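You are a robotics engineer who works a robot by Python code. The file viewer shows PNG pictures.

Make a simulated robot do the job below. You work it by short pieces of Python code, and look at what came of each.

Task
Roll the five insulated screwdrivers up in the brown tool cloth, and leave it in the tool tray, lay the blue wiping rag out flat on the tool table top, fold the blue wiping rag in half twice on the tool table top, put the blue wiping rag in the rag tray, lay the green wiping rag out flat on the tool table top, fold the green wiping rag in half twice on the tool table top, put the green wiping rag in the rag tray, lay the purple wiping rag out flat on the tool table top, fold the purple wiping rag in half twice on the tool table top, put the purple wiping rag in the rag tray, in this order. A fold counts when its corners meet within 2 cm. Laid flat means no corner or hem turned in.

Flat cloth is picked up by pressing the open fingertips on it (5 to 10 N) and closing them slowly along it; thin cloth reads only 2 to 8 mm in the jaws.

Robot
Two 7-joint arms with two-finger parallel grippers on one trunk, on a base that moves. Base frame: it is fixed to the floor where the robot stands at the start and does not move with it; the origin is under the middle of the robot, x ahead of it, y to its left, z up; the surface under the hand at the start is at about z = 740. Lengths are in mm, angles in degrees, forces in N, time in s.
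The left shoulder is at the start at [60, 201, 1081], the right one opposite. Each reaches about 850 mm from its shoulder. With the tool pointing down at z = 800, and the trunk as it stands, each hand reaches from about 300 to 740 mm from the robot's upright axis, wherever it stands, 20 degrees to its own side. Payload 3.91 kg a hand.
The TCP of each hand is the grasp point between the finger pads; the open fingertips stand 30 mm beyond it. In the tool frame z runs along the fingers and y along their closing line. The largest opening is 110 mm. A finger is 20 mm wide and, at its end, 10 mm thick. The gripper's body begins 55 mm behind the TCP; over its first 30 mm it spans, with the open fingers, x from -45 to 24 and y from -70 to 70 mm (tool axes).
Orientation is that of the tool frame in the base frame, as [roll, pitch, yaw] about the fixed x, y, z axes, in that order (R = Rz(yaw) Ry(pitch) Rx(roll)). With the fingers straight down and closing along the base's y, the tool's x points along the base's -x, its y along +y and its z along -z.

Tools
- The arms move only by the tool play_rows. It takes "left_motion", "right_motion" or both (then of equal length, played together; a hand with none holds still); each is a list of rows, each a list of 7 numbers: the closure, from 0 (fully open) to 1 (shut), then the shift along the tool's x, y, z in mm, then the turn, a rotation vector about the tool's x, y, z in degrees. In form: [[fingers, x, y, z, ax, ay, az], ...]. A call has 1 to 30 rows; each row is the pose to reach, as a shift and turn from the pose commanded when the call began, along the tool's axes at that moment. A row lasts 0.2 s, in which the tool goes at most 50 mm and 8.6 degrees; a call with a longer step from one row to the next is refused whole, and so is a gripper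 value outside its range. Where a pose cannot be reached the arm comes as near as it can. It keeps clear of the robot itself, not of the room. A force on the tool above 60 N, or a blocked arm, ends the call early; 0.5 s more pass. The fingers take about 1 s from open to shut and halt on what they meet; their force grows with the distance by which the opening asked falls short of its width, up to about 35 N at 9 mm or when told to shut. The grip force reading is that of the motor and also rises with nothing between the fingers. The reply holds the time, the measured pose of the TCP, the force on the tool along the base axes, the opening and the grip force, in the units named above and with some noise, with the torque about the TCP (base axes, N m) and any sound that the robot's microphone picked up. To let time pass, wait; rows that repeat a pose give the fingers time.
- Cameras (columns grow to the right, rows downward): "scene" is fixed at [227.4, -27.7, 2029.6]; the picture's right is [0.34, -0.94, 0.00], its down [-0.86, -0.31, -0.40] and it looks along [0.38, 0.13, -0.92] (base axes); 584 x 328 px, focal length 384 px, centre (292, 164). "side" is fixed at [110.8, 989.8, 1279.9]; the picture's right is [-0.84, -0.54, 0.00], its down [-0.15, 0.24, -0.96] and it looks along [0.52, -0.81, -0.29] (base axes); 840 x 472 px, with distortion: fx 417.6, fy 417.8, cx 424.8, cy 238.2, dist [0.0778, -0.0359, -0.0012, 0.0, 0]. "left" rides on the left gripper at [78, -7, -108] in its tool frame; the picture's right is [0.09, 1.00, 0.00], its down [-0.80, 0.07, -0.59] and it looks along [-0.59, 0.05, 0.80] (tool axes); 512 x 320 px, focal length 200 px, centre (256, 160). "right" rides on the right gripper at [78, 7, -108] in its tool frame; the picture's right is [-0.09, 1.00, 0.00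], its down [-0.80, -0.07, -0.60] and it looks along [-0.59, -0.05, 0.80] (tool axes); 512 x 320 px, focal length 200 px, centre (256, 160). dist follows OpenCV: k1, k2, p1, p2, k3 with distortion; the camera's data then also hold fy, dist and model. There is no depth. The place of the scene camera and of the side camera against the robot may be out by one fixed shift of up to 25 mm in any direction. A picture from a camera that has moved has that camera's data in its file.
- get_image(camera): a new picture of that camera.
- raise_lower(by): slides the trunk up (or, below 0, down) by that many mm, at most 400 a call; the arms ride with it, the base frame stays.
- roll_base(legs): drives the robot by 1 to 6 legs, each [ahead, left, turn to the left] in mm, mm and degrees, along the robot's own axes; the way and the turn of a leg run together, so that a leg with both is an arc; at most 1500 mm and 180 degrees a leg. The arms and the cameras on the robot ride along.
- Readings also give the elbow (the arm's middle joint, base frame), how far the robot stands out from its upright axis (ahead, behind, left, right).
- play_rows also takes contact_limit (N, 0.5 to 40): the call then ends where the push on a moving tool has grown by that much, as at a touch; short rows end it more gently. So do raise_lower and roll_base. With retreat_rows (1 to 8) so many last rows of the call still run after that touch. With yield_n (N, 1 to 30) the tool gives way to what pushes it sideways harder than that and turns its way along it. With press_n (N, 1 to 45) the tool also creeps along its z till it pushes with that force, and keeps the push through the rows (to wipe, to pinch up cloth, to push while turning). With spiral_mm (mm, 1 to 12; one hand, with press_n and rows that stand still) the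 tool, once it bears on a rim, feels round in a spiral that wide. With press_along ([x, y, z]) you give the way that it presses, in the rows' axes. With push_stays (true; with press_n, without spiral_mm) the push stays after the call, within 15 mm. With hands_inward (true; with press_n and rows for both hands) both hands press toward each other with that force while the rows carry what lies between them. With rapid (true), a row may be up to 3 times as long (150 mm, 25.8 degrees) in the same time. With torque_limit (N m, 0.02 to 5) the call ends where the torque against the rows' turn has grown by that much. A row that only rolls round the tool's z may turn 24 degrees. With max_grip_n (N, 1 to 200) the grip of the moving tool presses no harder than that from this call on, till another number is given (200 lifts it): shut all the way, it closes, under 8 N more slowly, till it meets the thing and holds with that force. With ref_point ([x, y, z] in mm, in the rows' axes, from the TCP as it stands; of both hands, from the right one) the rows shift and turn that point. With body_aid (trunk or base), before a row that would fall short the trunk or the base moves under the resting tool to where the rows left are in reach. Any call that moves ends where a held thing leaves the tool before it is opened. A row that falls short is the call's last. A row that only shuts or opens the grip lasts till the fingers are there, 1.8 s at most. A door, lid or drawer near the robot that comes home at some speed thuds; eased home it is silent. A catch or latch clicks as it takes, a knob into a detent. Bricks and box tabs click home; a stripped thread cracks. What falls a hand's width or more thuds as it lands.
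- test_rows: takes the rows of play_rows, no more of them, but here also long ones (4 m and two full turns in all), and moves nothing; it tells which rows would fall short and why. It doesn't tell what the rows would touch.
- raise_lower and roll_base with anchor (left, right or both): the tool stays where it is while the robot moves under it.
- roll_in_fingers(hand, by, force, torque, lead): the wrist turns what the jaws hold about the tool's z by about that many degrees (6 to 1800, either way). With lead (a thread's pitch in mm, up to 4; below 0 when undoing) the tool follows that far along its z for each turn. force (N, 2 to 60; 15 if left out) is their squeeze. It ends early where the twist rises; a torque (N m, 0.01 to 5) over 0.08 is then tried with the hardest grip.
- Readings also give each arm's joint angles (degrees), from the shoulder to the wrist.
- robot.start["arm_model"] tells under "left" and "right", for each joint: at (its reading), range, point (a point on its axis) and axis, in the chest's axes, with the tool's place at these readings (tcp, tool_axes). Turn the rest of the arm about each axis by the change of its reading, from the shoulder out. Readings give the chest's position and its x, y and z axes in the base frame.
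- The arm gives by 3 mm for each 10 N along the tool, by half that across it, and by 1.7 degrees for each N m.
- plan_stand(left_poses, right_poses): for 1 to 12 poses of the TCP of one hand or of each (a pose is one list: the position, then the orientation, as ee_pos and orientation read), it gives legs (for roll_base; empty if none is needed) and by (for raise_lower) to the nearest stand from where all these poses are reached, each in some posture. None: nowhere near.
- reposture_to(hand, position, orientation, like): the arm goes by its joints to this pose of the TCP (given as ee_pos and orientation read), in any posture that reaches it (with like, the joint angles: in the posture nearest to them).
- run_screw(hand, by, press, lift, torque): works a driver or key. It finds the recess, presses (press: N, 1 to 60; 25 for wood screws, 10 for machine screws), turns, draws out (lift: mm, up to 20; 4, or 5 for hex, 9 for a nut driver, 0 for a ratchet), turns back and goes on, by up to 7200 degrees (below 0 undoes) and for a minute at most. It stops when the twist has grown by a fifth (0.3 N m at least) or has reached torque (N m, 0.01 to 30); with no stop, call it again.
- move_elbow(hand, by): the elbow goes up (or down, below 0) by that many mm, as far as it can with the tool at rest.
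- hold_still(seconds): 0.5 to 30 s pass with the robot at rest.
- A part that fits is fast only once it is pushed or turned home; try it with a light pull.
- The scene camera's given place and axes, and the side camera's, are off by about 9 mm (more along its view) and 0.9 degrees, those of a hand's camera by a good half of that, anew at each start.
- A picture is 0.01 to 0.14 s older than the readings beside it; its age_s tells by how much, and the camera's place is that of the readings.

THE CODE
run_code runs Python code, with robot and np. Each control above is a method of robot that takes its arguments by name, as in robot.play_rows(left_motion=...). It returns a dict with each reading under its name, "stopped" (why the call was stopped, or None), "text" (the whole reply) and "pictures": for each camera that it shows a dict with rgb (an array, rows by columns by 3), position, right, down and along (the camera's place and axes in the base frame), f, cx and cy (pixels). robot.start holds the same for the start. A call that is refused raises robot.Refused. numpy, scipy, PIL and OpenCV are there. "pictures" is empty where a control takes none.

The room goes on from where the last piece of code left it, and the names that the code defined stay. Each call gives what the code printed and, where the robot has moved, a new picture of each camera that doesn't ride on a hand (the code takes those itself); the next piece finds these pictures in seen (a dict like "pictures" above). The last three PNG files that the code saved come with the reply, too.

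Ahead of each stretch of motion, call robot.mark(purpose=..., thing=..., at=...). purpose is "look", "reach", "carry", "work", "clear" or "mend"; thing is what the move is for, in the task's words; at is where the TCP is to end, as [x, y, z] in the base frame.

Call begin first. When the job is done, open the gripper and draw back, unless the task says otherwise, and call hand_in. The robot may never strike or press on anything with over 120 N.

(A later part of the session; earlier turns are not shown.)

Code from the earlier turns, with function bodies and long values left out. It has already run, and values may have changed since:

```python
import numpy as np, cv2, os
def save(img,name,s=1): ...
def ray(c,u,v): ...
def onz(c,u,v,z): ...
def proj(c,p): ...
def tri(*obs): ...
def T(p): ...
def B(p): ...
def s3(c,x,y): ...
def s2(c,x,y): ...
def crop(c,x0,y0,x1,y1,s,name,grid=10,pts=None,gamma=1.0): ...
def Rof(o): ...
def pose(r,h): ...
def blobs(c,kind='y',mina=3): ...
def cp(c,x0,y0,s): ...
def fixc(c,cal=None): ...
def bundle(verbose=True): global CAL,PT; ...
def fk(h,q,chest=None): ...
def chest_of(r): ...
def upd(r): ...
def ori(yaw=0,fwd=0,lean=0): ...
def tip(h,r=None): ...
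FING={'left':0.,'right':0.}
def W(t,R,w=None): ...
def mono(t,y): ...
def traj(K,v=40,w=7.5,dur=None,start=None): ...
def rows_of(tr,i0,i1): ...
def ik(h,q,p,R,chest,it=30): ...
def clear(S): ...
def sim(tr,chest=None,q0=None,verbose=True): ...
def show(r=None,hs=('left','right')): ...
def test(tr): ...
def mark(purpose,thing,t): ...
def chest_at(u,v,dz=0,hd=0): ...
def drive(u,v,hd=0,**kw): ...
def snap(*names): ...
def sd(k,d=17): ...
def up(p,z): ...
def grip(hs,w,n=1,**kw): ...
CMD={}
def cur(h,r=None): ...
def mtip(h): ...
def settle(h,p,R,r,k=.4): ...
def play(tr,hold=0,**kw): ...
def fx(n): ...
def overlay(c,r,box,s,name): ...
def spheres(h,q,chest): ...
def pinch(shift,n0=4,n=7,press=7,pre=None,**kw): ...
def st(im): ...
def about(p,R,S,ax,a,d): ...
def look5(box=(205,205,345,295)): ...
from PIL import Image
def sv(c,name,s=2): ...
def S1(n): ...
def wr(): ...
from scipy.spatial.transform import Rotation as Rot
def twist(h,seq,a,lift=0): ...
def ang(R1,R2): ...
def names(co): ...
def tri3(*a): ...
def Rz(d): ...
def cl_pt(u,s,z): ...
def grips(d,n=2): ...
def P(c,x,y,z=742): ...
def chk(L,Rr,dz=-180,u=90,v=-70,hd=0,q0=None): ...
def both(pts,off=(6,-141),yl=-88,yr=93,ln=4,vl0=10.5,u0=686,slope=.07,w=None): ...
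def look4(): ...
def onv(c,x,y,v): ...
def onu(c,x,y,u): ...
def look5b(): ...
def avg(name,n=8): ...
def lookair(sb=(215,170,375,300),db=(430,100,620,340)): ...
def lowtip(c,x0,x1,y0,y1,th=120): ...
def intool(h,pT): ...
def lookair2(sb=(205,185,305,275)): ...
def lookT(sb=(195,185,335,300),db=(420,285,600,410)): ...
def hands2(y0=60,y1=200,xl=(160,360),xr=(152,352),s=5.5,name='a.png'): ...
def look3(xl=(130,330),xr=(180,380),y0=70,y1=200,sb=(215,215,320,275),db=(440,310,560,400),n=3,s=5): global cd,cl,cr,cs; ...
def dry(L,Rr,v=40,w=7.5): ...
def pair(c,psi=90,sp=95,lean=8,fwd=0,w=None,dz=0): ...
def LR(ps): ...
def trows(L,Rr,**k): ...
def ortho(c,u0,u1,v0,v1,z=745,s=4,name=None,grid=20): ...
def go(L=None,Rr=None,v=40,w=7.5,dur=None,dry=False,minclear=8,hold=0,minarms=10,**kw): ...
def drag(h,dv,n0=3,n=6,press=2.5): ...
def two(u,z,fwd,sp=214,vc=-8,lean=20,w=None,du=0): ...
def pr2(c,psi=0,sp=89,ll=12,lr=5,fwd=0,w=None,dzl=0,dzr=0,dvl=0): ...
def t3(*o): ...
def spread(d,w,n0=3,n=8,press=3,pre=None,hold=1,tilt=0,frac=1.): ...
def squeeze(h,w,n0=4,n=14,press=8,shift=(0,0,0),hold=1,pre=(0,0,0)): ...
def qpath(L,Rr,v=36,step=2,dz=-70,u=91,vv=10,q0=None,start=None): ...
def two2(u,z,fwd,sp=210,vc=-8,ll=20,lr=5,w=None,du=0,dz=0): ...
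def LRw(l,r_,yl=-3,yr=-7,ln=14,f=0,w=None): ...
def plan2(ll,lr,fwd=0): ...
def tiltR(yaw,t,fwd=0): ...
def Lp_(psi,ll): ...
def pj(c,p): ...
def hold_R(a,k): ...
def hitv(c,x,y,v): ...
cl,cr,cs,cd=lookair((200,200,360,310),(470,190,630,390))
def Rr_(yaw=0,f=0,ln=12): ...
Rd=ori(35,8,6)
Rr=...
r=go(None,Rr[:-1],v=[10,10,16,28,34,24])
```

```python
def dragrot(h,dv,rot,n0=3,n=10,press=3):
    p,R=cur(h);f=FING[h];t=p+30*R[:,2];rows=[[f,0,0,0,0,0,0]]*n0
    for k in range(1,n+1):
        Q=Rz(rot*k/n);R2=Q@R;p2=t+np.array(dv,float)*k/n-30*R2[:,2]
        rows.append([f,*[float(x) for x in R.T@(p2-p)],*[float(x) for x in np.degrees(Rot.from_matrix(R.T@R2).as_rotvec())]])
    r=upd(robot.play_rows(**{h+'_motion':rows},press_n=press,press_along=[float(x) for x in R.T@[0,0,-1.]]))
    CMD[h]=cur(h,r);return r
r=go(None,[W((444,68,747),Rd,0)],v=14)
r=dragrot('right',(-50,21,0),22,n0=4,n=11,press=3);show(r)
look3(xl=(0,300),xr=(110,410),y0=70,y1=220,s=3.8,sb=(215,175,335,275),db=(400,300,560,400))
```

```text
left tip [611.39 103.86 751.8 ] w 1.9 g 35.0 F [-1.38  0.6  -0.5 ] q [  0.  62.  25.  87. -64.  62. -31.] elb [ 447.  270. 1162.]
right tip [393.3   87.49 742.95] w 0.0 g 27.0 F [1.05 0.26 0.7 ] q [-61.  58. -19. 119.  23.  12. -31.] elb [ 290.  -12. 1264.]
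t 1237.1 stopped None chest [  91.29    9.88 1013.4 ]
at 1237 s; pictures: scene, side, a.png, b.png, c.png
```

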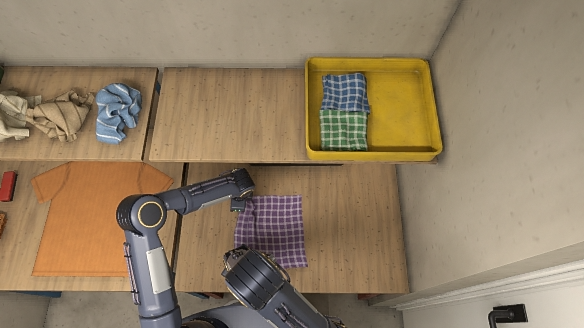

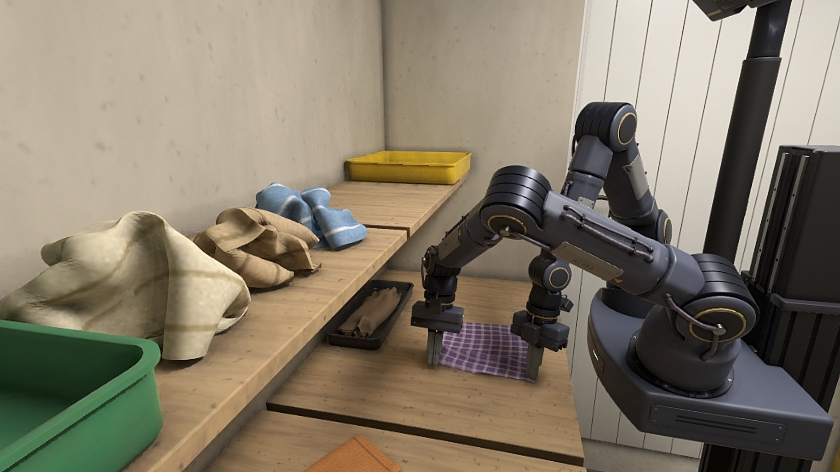

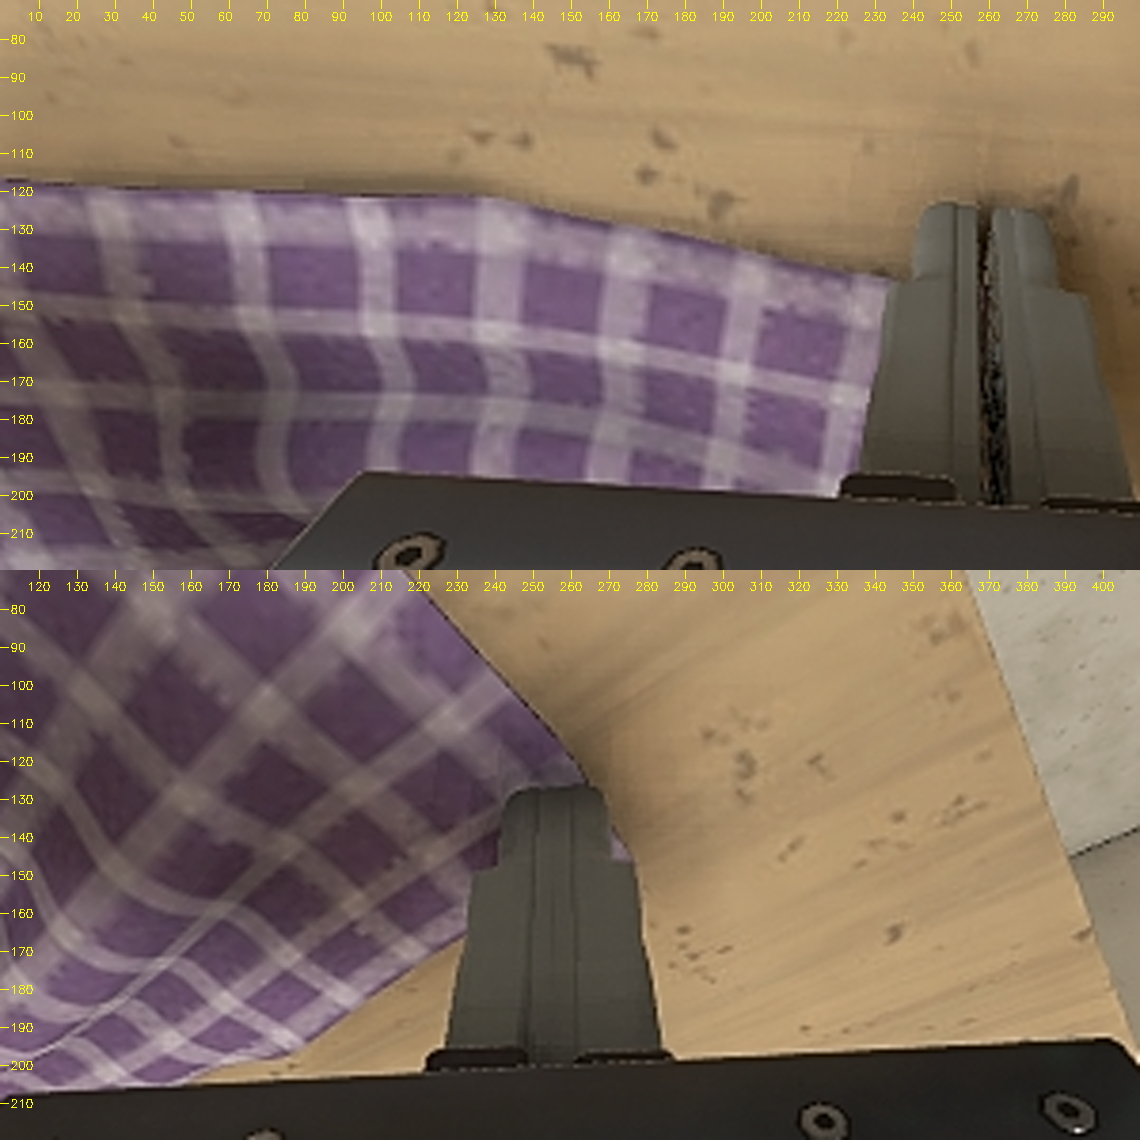

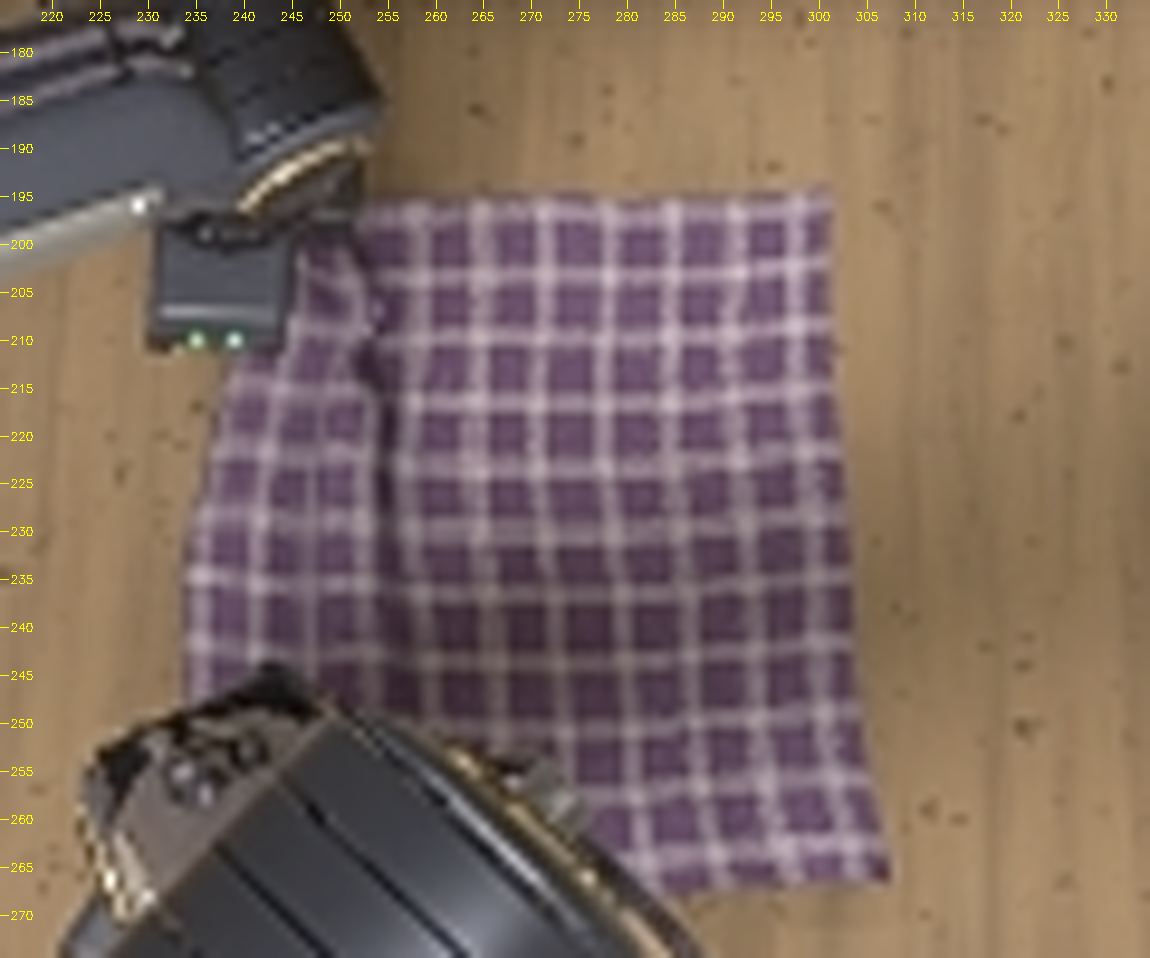

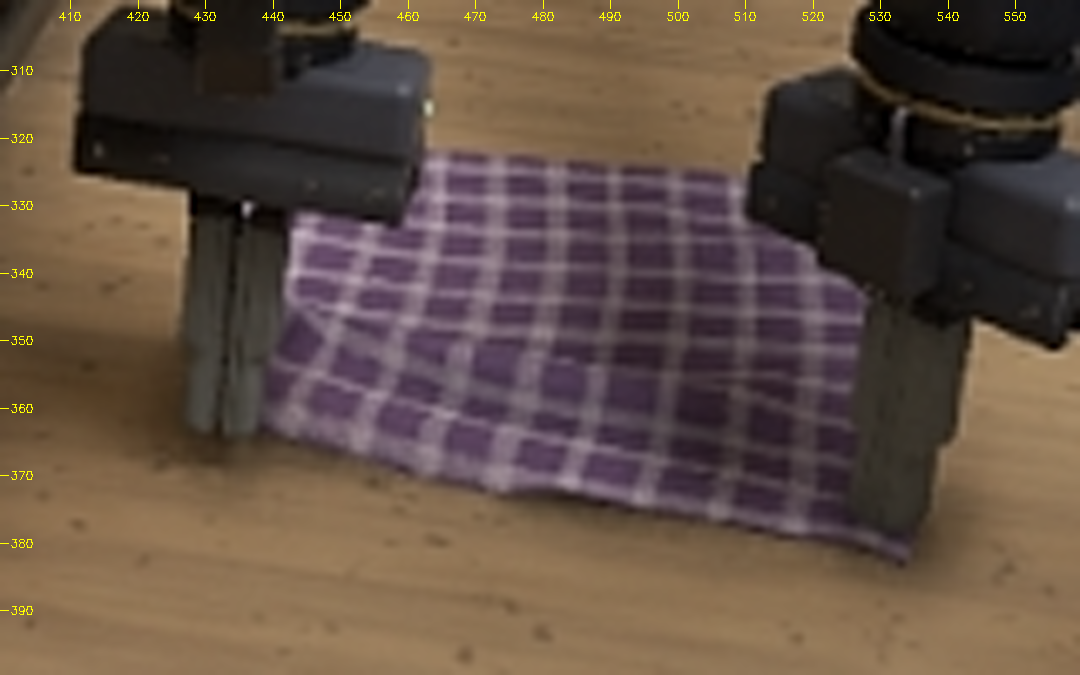

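```python
r=upd(robot.hold_still(seconds=0.5));show(r)
def Ll_(yaw=0,f=0,ln=12): return Rz(yaw)@Rot.from_euler('y',-f,degrees=True).as_matrix()@ori(-90,0,-ln)
if r['left_width']<4:
    L=[W((634,110,750),Ll_(0,6,-3),22),W((654,115,751),Ll_(0,10,4),22),W((650,114,776),Ll_(0,13,12),40),W((622,106,786),Ll_(3,9,16),52)]
    dry(L,None,v=12)
    mark('clear','purple wiping rag',L[-1][0])
    r=grips({'left':22},n=2)
    r=go(L,None,v=[10,10,16,18],w=5);show(r)
look3(xl=(100,400),xr=(110,410),y0=60,y1=210,s=3.8,sb=(215,175,335,275),db=(400,300,560,400))
```

```text
left tip [611.61 103.89 752.  ] w 1.9 g 35.0 F [-1.56  0.98 -0.6 ] q [  0.  62.  25.  87. -64.  62. -31.] elb [ 447.  270. 1162.]
right tip [393.23  87.64 742.83] w 0.0 g 27.2 F [2.19 0.18 1.3 ] q [-61.  58. -19. 119.  23.  12. -31.] elb [ 289.  -16. 1263.]
t 1237.7 stopped None chest [  91.29    9.88 1013.4 ]
 sim left rows 10 clear (33, 'fore-shelf', 3) ikerr 0.2 q [ 21.  54.  38.  96. -57.  42. -43.] elbow [ 405.  371. 1166.]
 arms (62, 'body/body', 0)
left tip [623.29 105.33 783.79] w 52.0 g 0.0 F [-0.85 -0.01 -0.3 ] q [ 20.  54.  38.  96. -58.  42. -42.] elb [ 404.  369. 1164.]
right tip [392.93  87.86 742.83] w 0.0 g 27.5 F [ 0.06 -0.13  2.  ] q [-61.  58. -19. 119.  23.  12. -31.] elb [ 289.  -16. 1263.]
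t 1240.8 stopped None chest [  91.74    8.76 1012.3 ]
at 1241 s; pictures: scene, side, a.png, b.png, c.png
```

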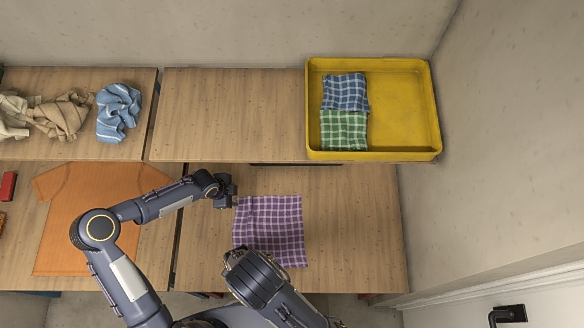

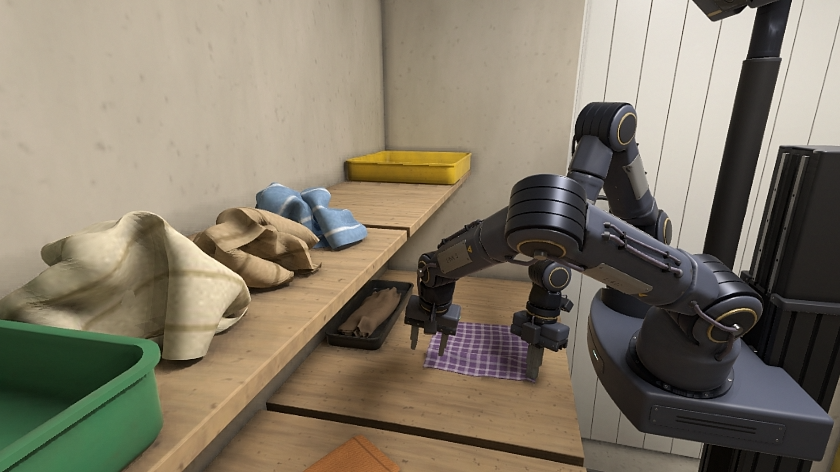

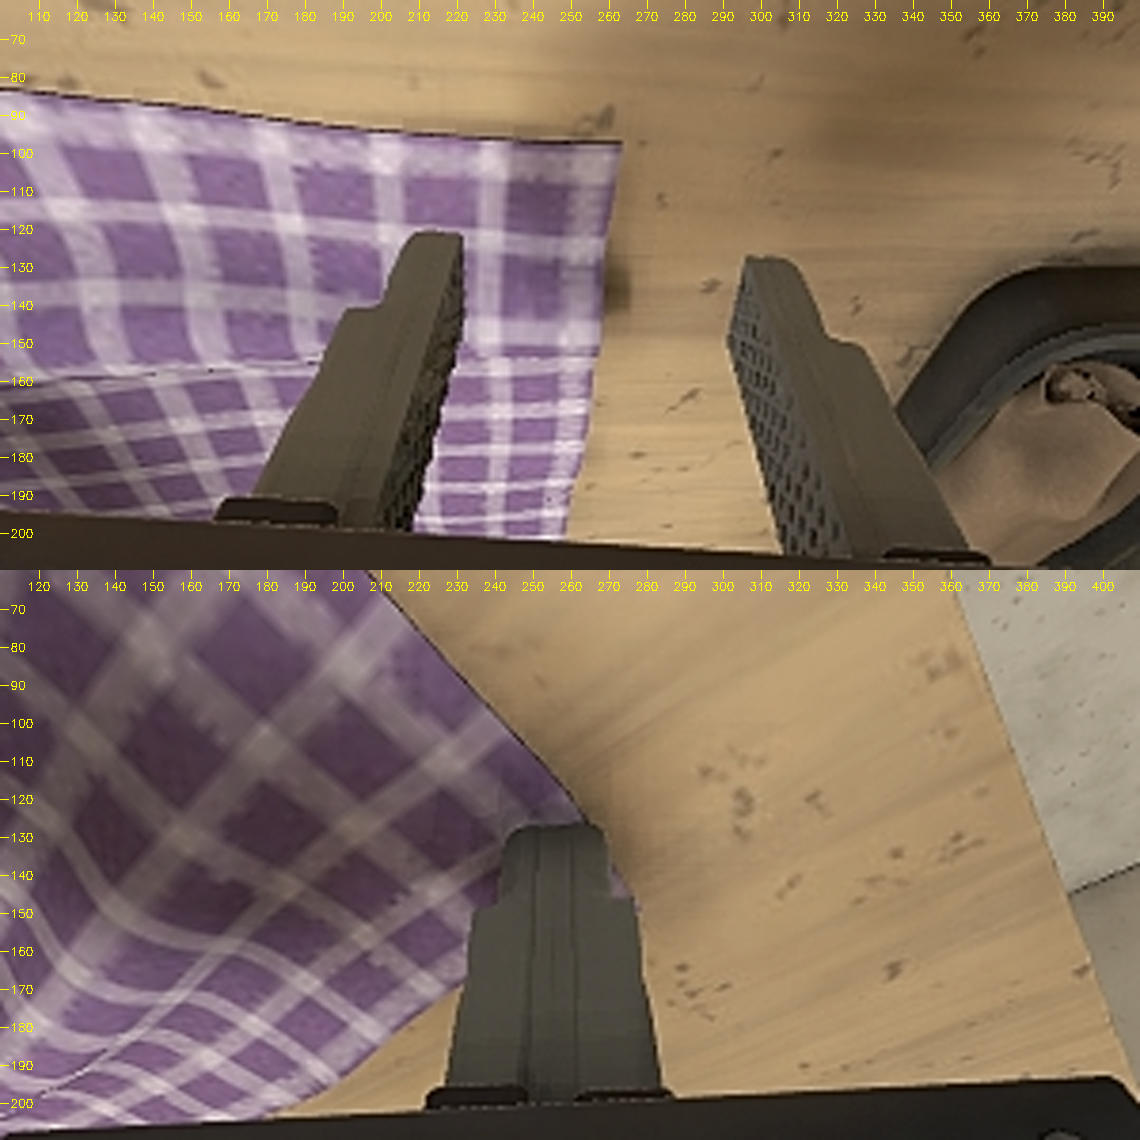

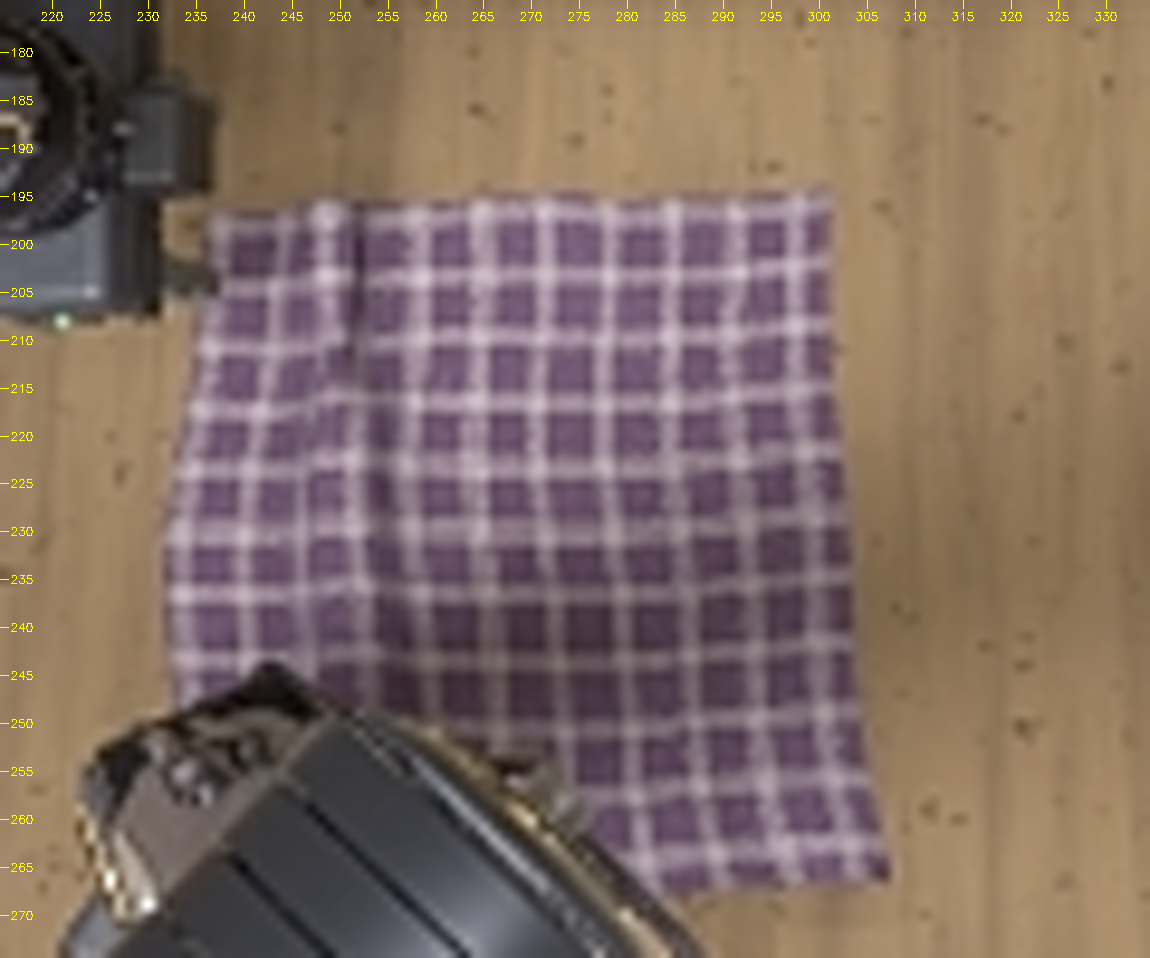

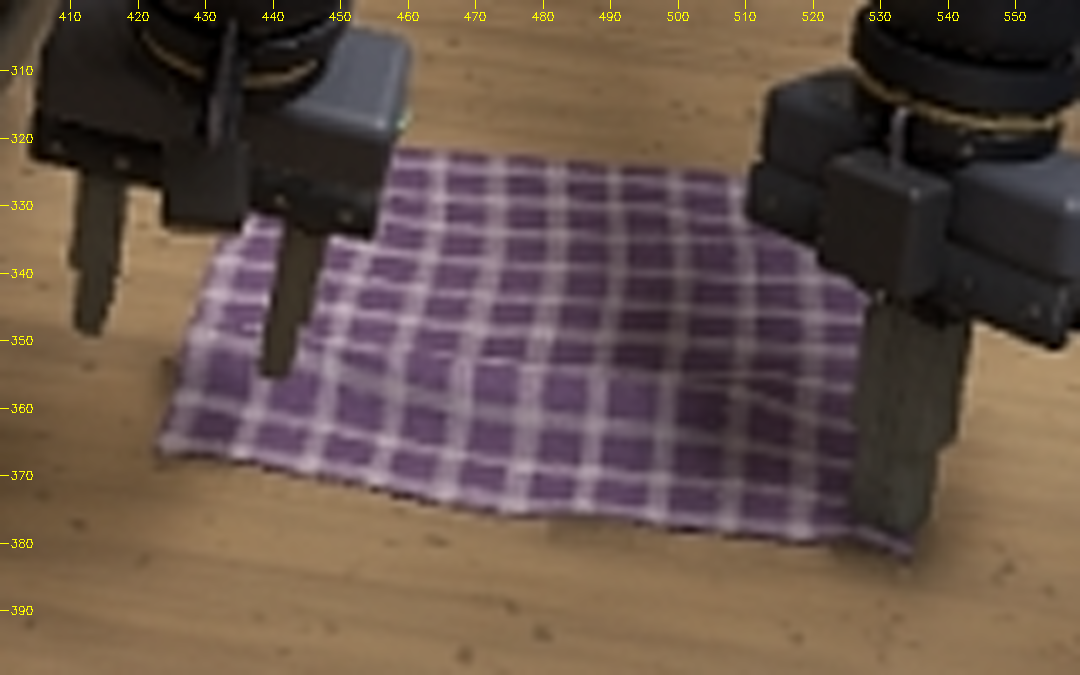

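```python
print('FL',P(cl,263.5,97,742),P(cd,422.5,366,742),P(cs,236.5,197,742),t3((cl,263.5,97),(cd,422.5,366)))
print('FR',P(cs,301.3,194.5,741),'NR',P(cs,307.5,266.5,741),'NL',P(cd,534,382,743))
a=ortho(cl,370,680,-160,150,z=741,s=2.4);b=ortho(cs,370,680,-160,150,z=741,s=2.4)
Image.fromarray(np.hstack([a,b])).save('a.png')
```

```text
FL [634.2 109.7 742. ] [630.8 107.3 742. ] [630.  106.8 742. ] (array([631.4, 112.3, 745.6]), [1.8, 1.8])
FR [ 642.1 -123.3  741. ] NR [ 391.7 -143.8  741. ] NL [387.3 107.  743. ]
at 1241 s; pictures: a.png
```

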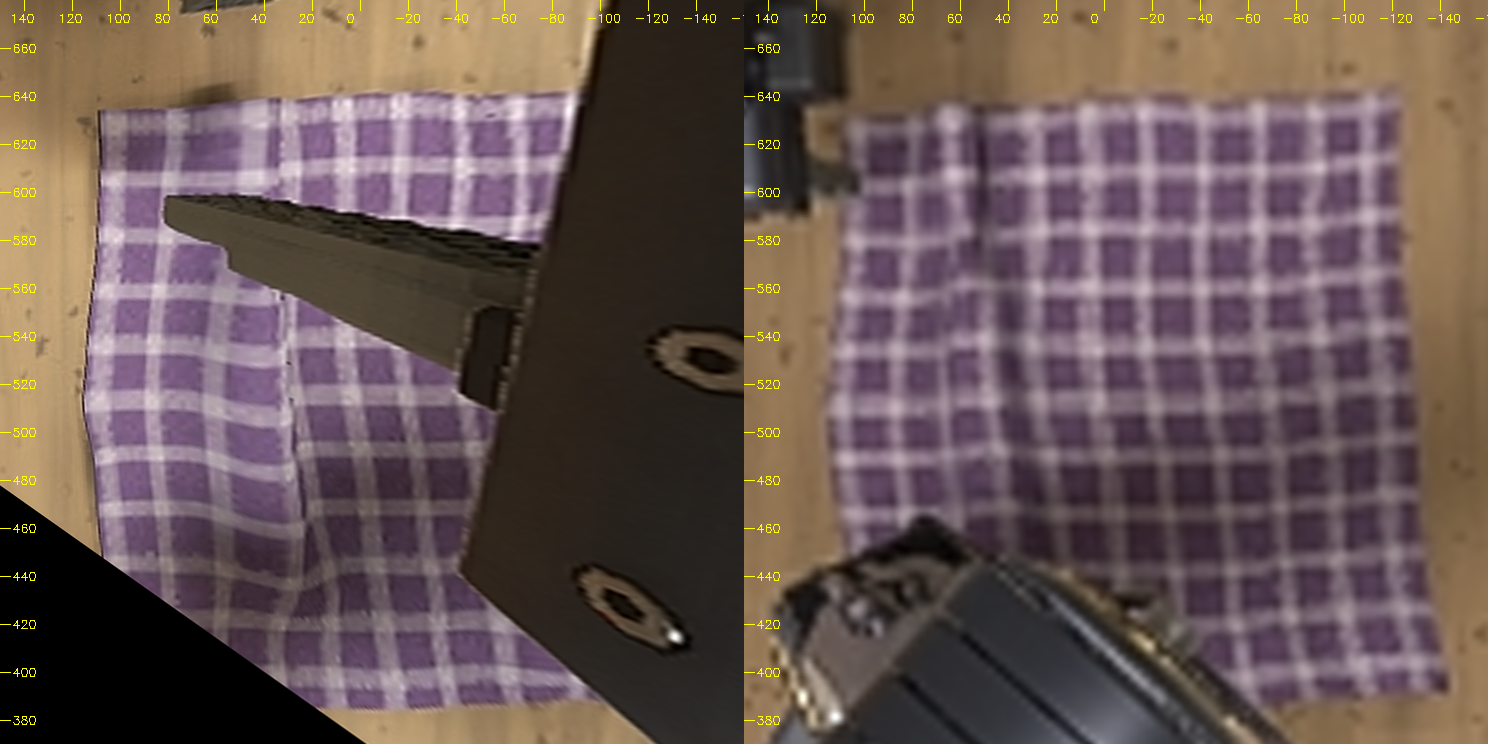

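```python
L=[W((596,93,762),Ll_(1,3,14),52),W((594,92,748),Ll_(1,0,12),52)]
mark('work','purple wiping rag',(593,115,773))
r=go(L,None,v=[14,10],w=5)
r=dragrot('left',(-2,17,0),3,n0=4,n=6,press=3);show(r)
look3(xl=(100,400),xr=(110,410),y0=60,y1=210,s=3.8,sb=(215,175,335,275),db=(400,300,560,400))
```

```text
left tip [592.75 108.08 744.41] w 52.0 g 0.1 F [ 0.84 -0.62  1.7 ] q [ 19.  59.  35.  94. -55.  47. -42.] elb [ 422.  361. 1143.]
right tip [392.93  87.86 742.83] w 0.0 g 27.7 F [0.61 0.21 2.5 ] q [-61.  58. -19. 119.  23.  12. -31.] elb [ 289.  -16. 1263.]
t 1245.0 stopped None chest [  91.65    8.8  1012.3 ]
at 1245 s; pictures: scene, side, a.png, b.png, c.png
```

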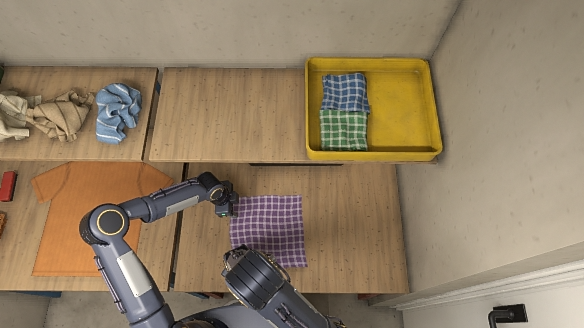

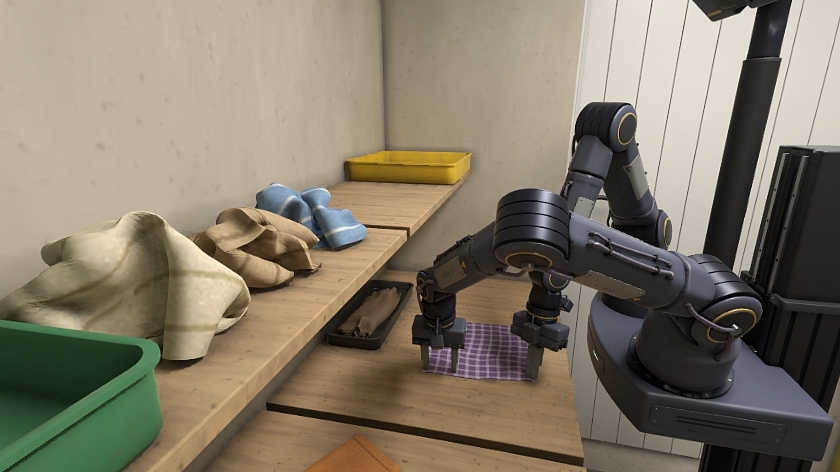

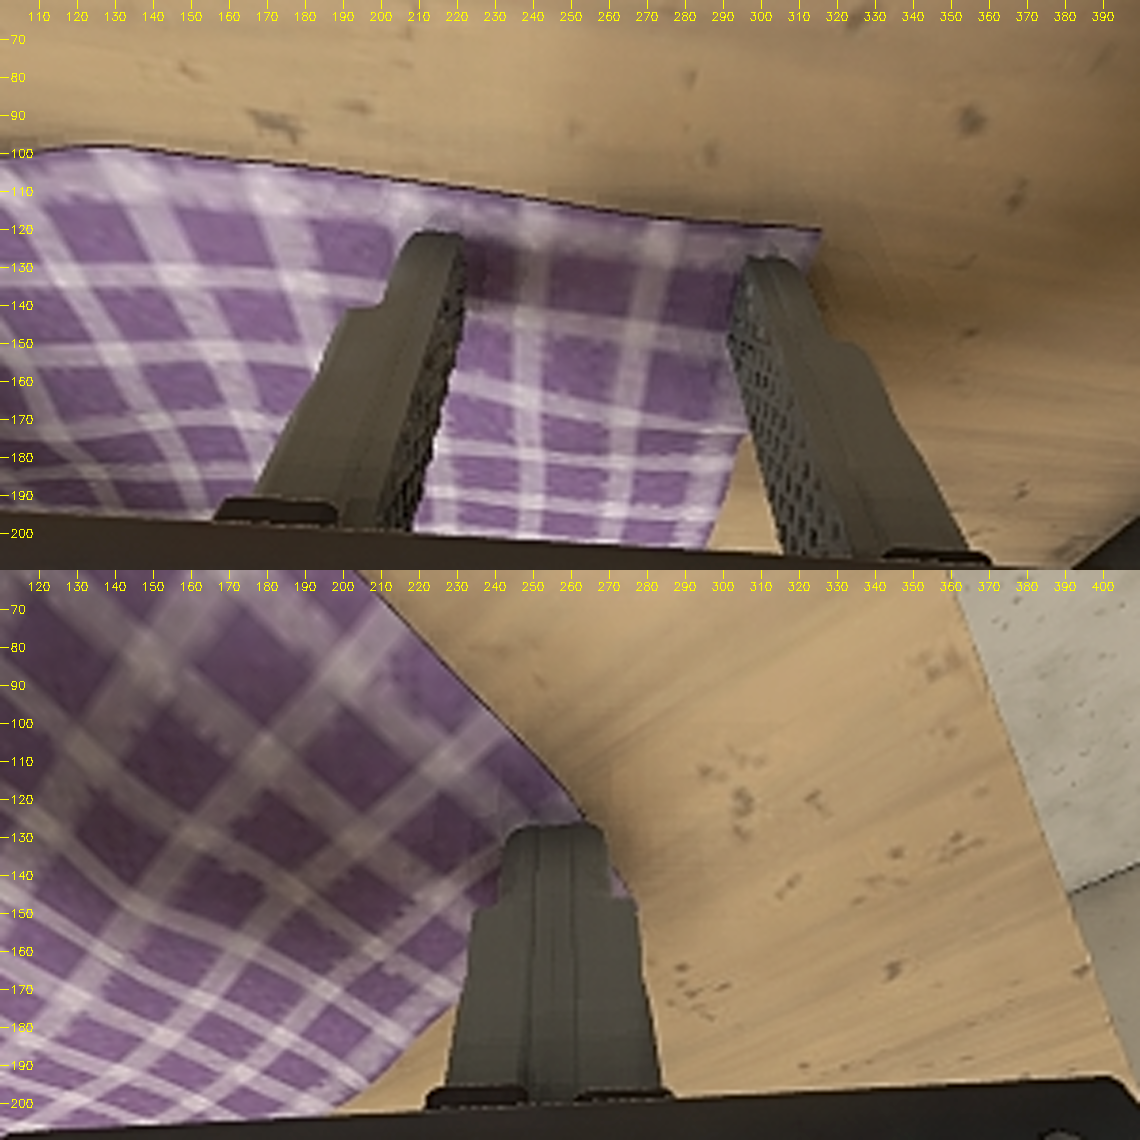

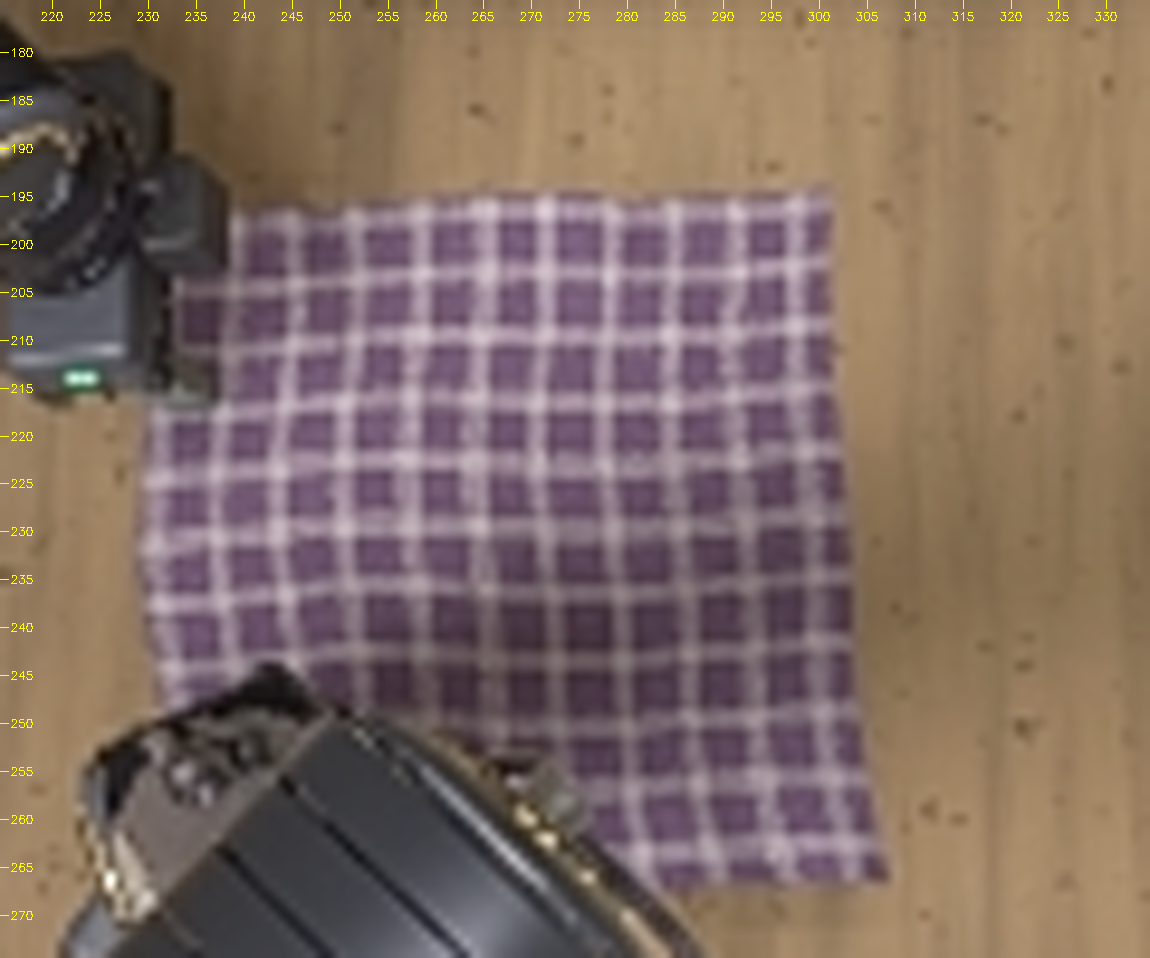

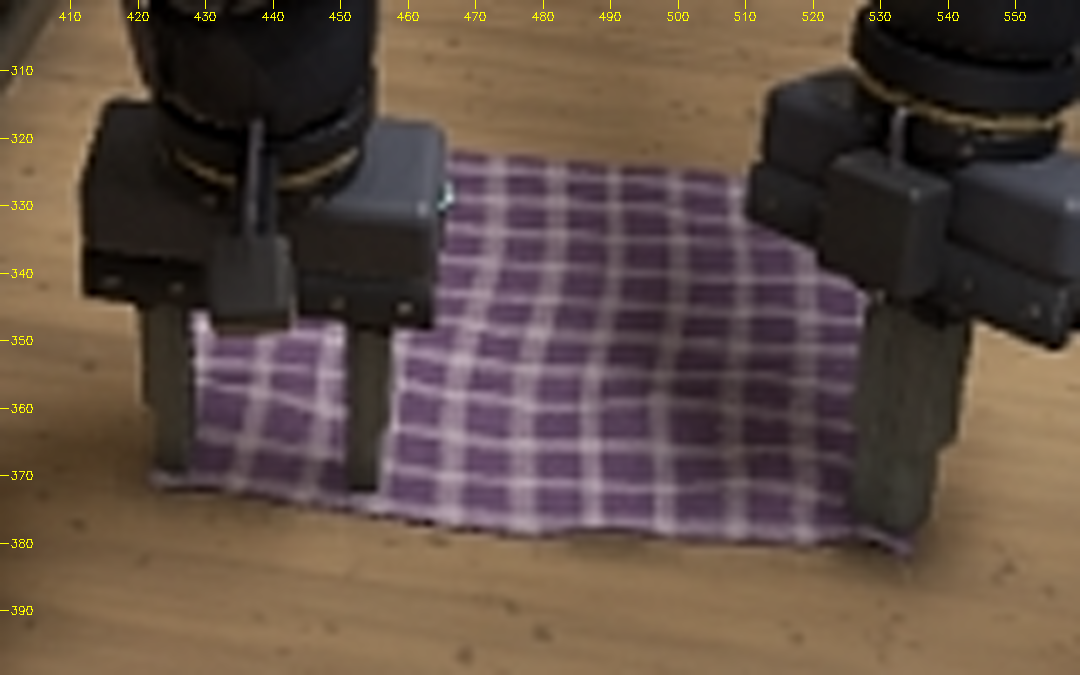

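```python
mark('reach','purple wiping rag',(605,-115,800))
L=[W((593,108,760),Ll_(4,1,13),52),W((593,107,770),Ll_(4,2,14),52),W((594,106,774),Ll_(4,3,14),52),W((594,106,775),Ll_(4,4,14),52)]
Rr=[W((395,86,768),ori(57,8,6),0),W((450,20,792),ori(68,8,9),20),W((545,-75,795),ori(85,6,13),45),W((604,-109,776),Rr_(4,4,14),52)]
dry(L,Rr,v=28)
r=go(L,Rr,v=[16,30,34,24]);show(r)
r=upd(robot.hold_still(seconds=0.8))
look3(xl=(100,400),xr=(110,410),y0=60,y1=210,s=3.8,sb=(215,175,335,275),db=(400,300,560,400))
```

```text
sim left rows 13 clear (47, 'fore-shelf', 6) ikerr 0.2 q [ 19.  54.  36.  98. -55.  44. -41.] elbow [ 406.  365. 1168.]
 sim right rows 13 clear (30, 'fore-shelf', 13) ikerr 0.0 q [ -8.  47.  -8.  95.  -0.  35. -91.] elbow [ 399. -237. 1238.]
 arms (64, 'body/body', 3)
left tip [593.57 105.91 773.52] w 52.0 g 0.2 F [ 0.3  -0.95  0.7 ] q [ 19.  54.  36.  98. -55.  44. -40.] elb [ 406.  363. 1169.]
right tip [ 602.86 -109.29  774.47] w 55.1 g 0.0 F [-0.43  0.58  0.  ] q [ -7.  48.  -7.  95.  -1.  35. -91.] elb [ 398. -239. 1236.]
t 1248.7 stopped None chest [  92.05    8.44 1012.8 ]
at 1250 s; pictures: scene, side, a.png, b.png, c.png
```

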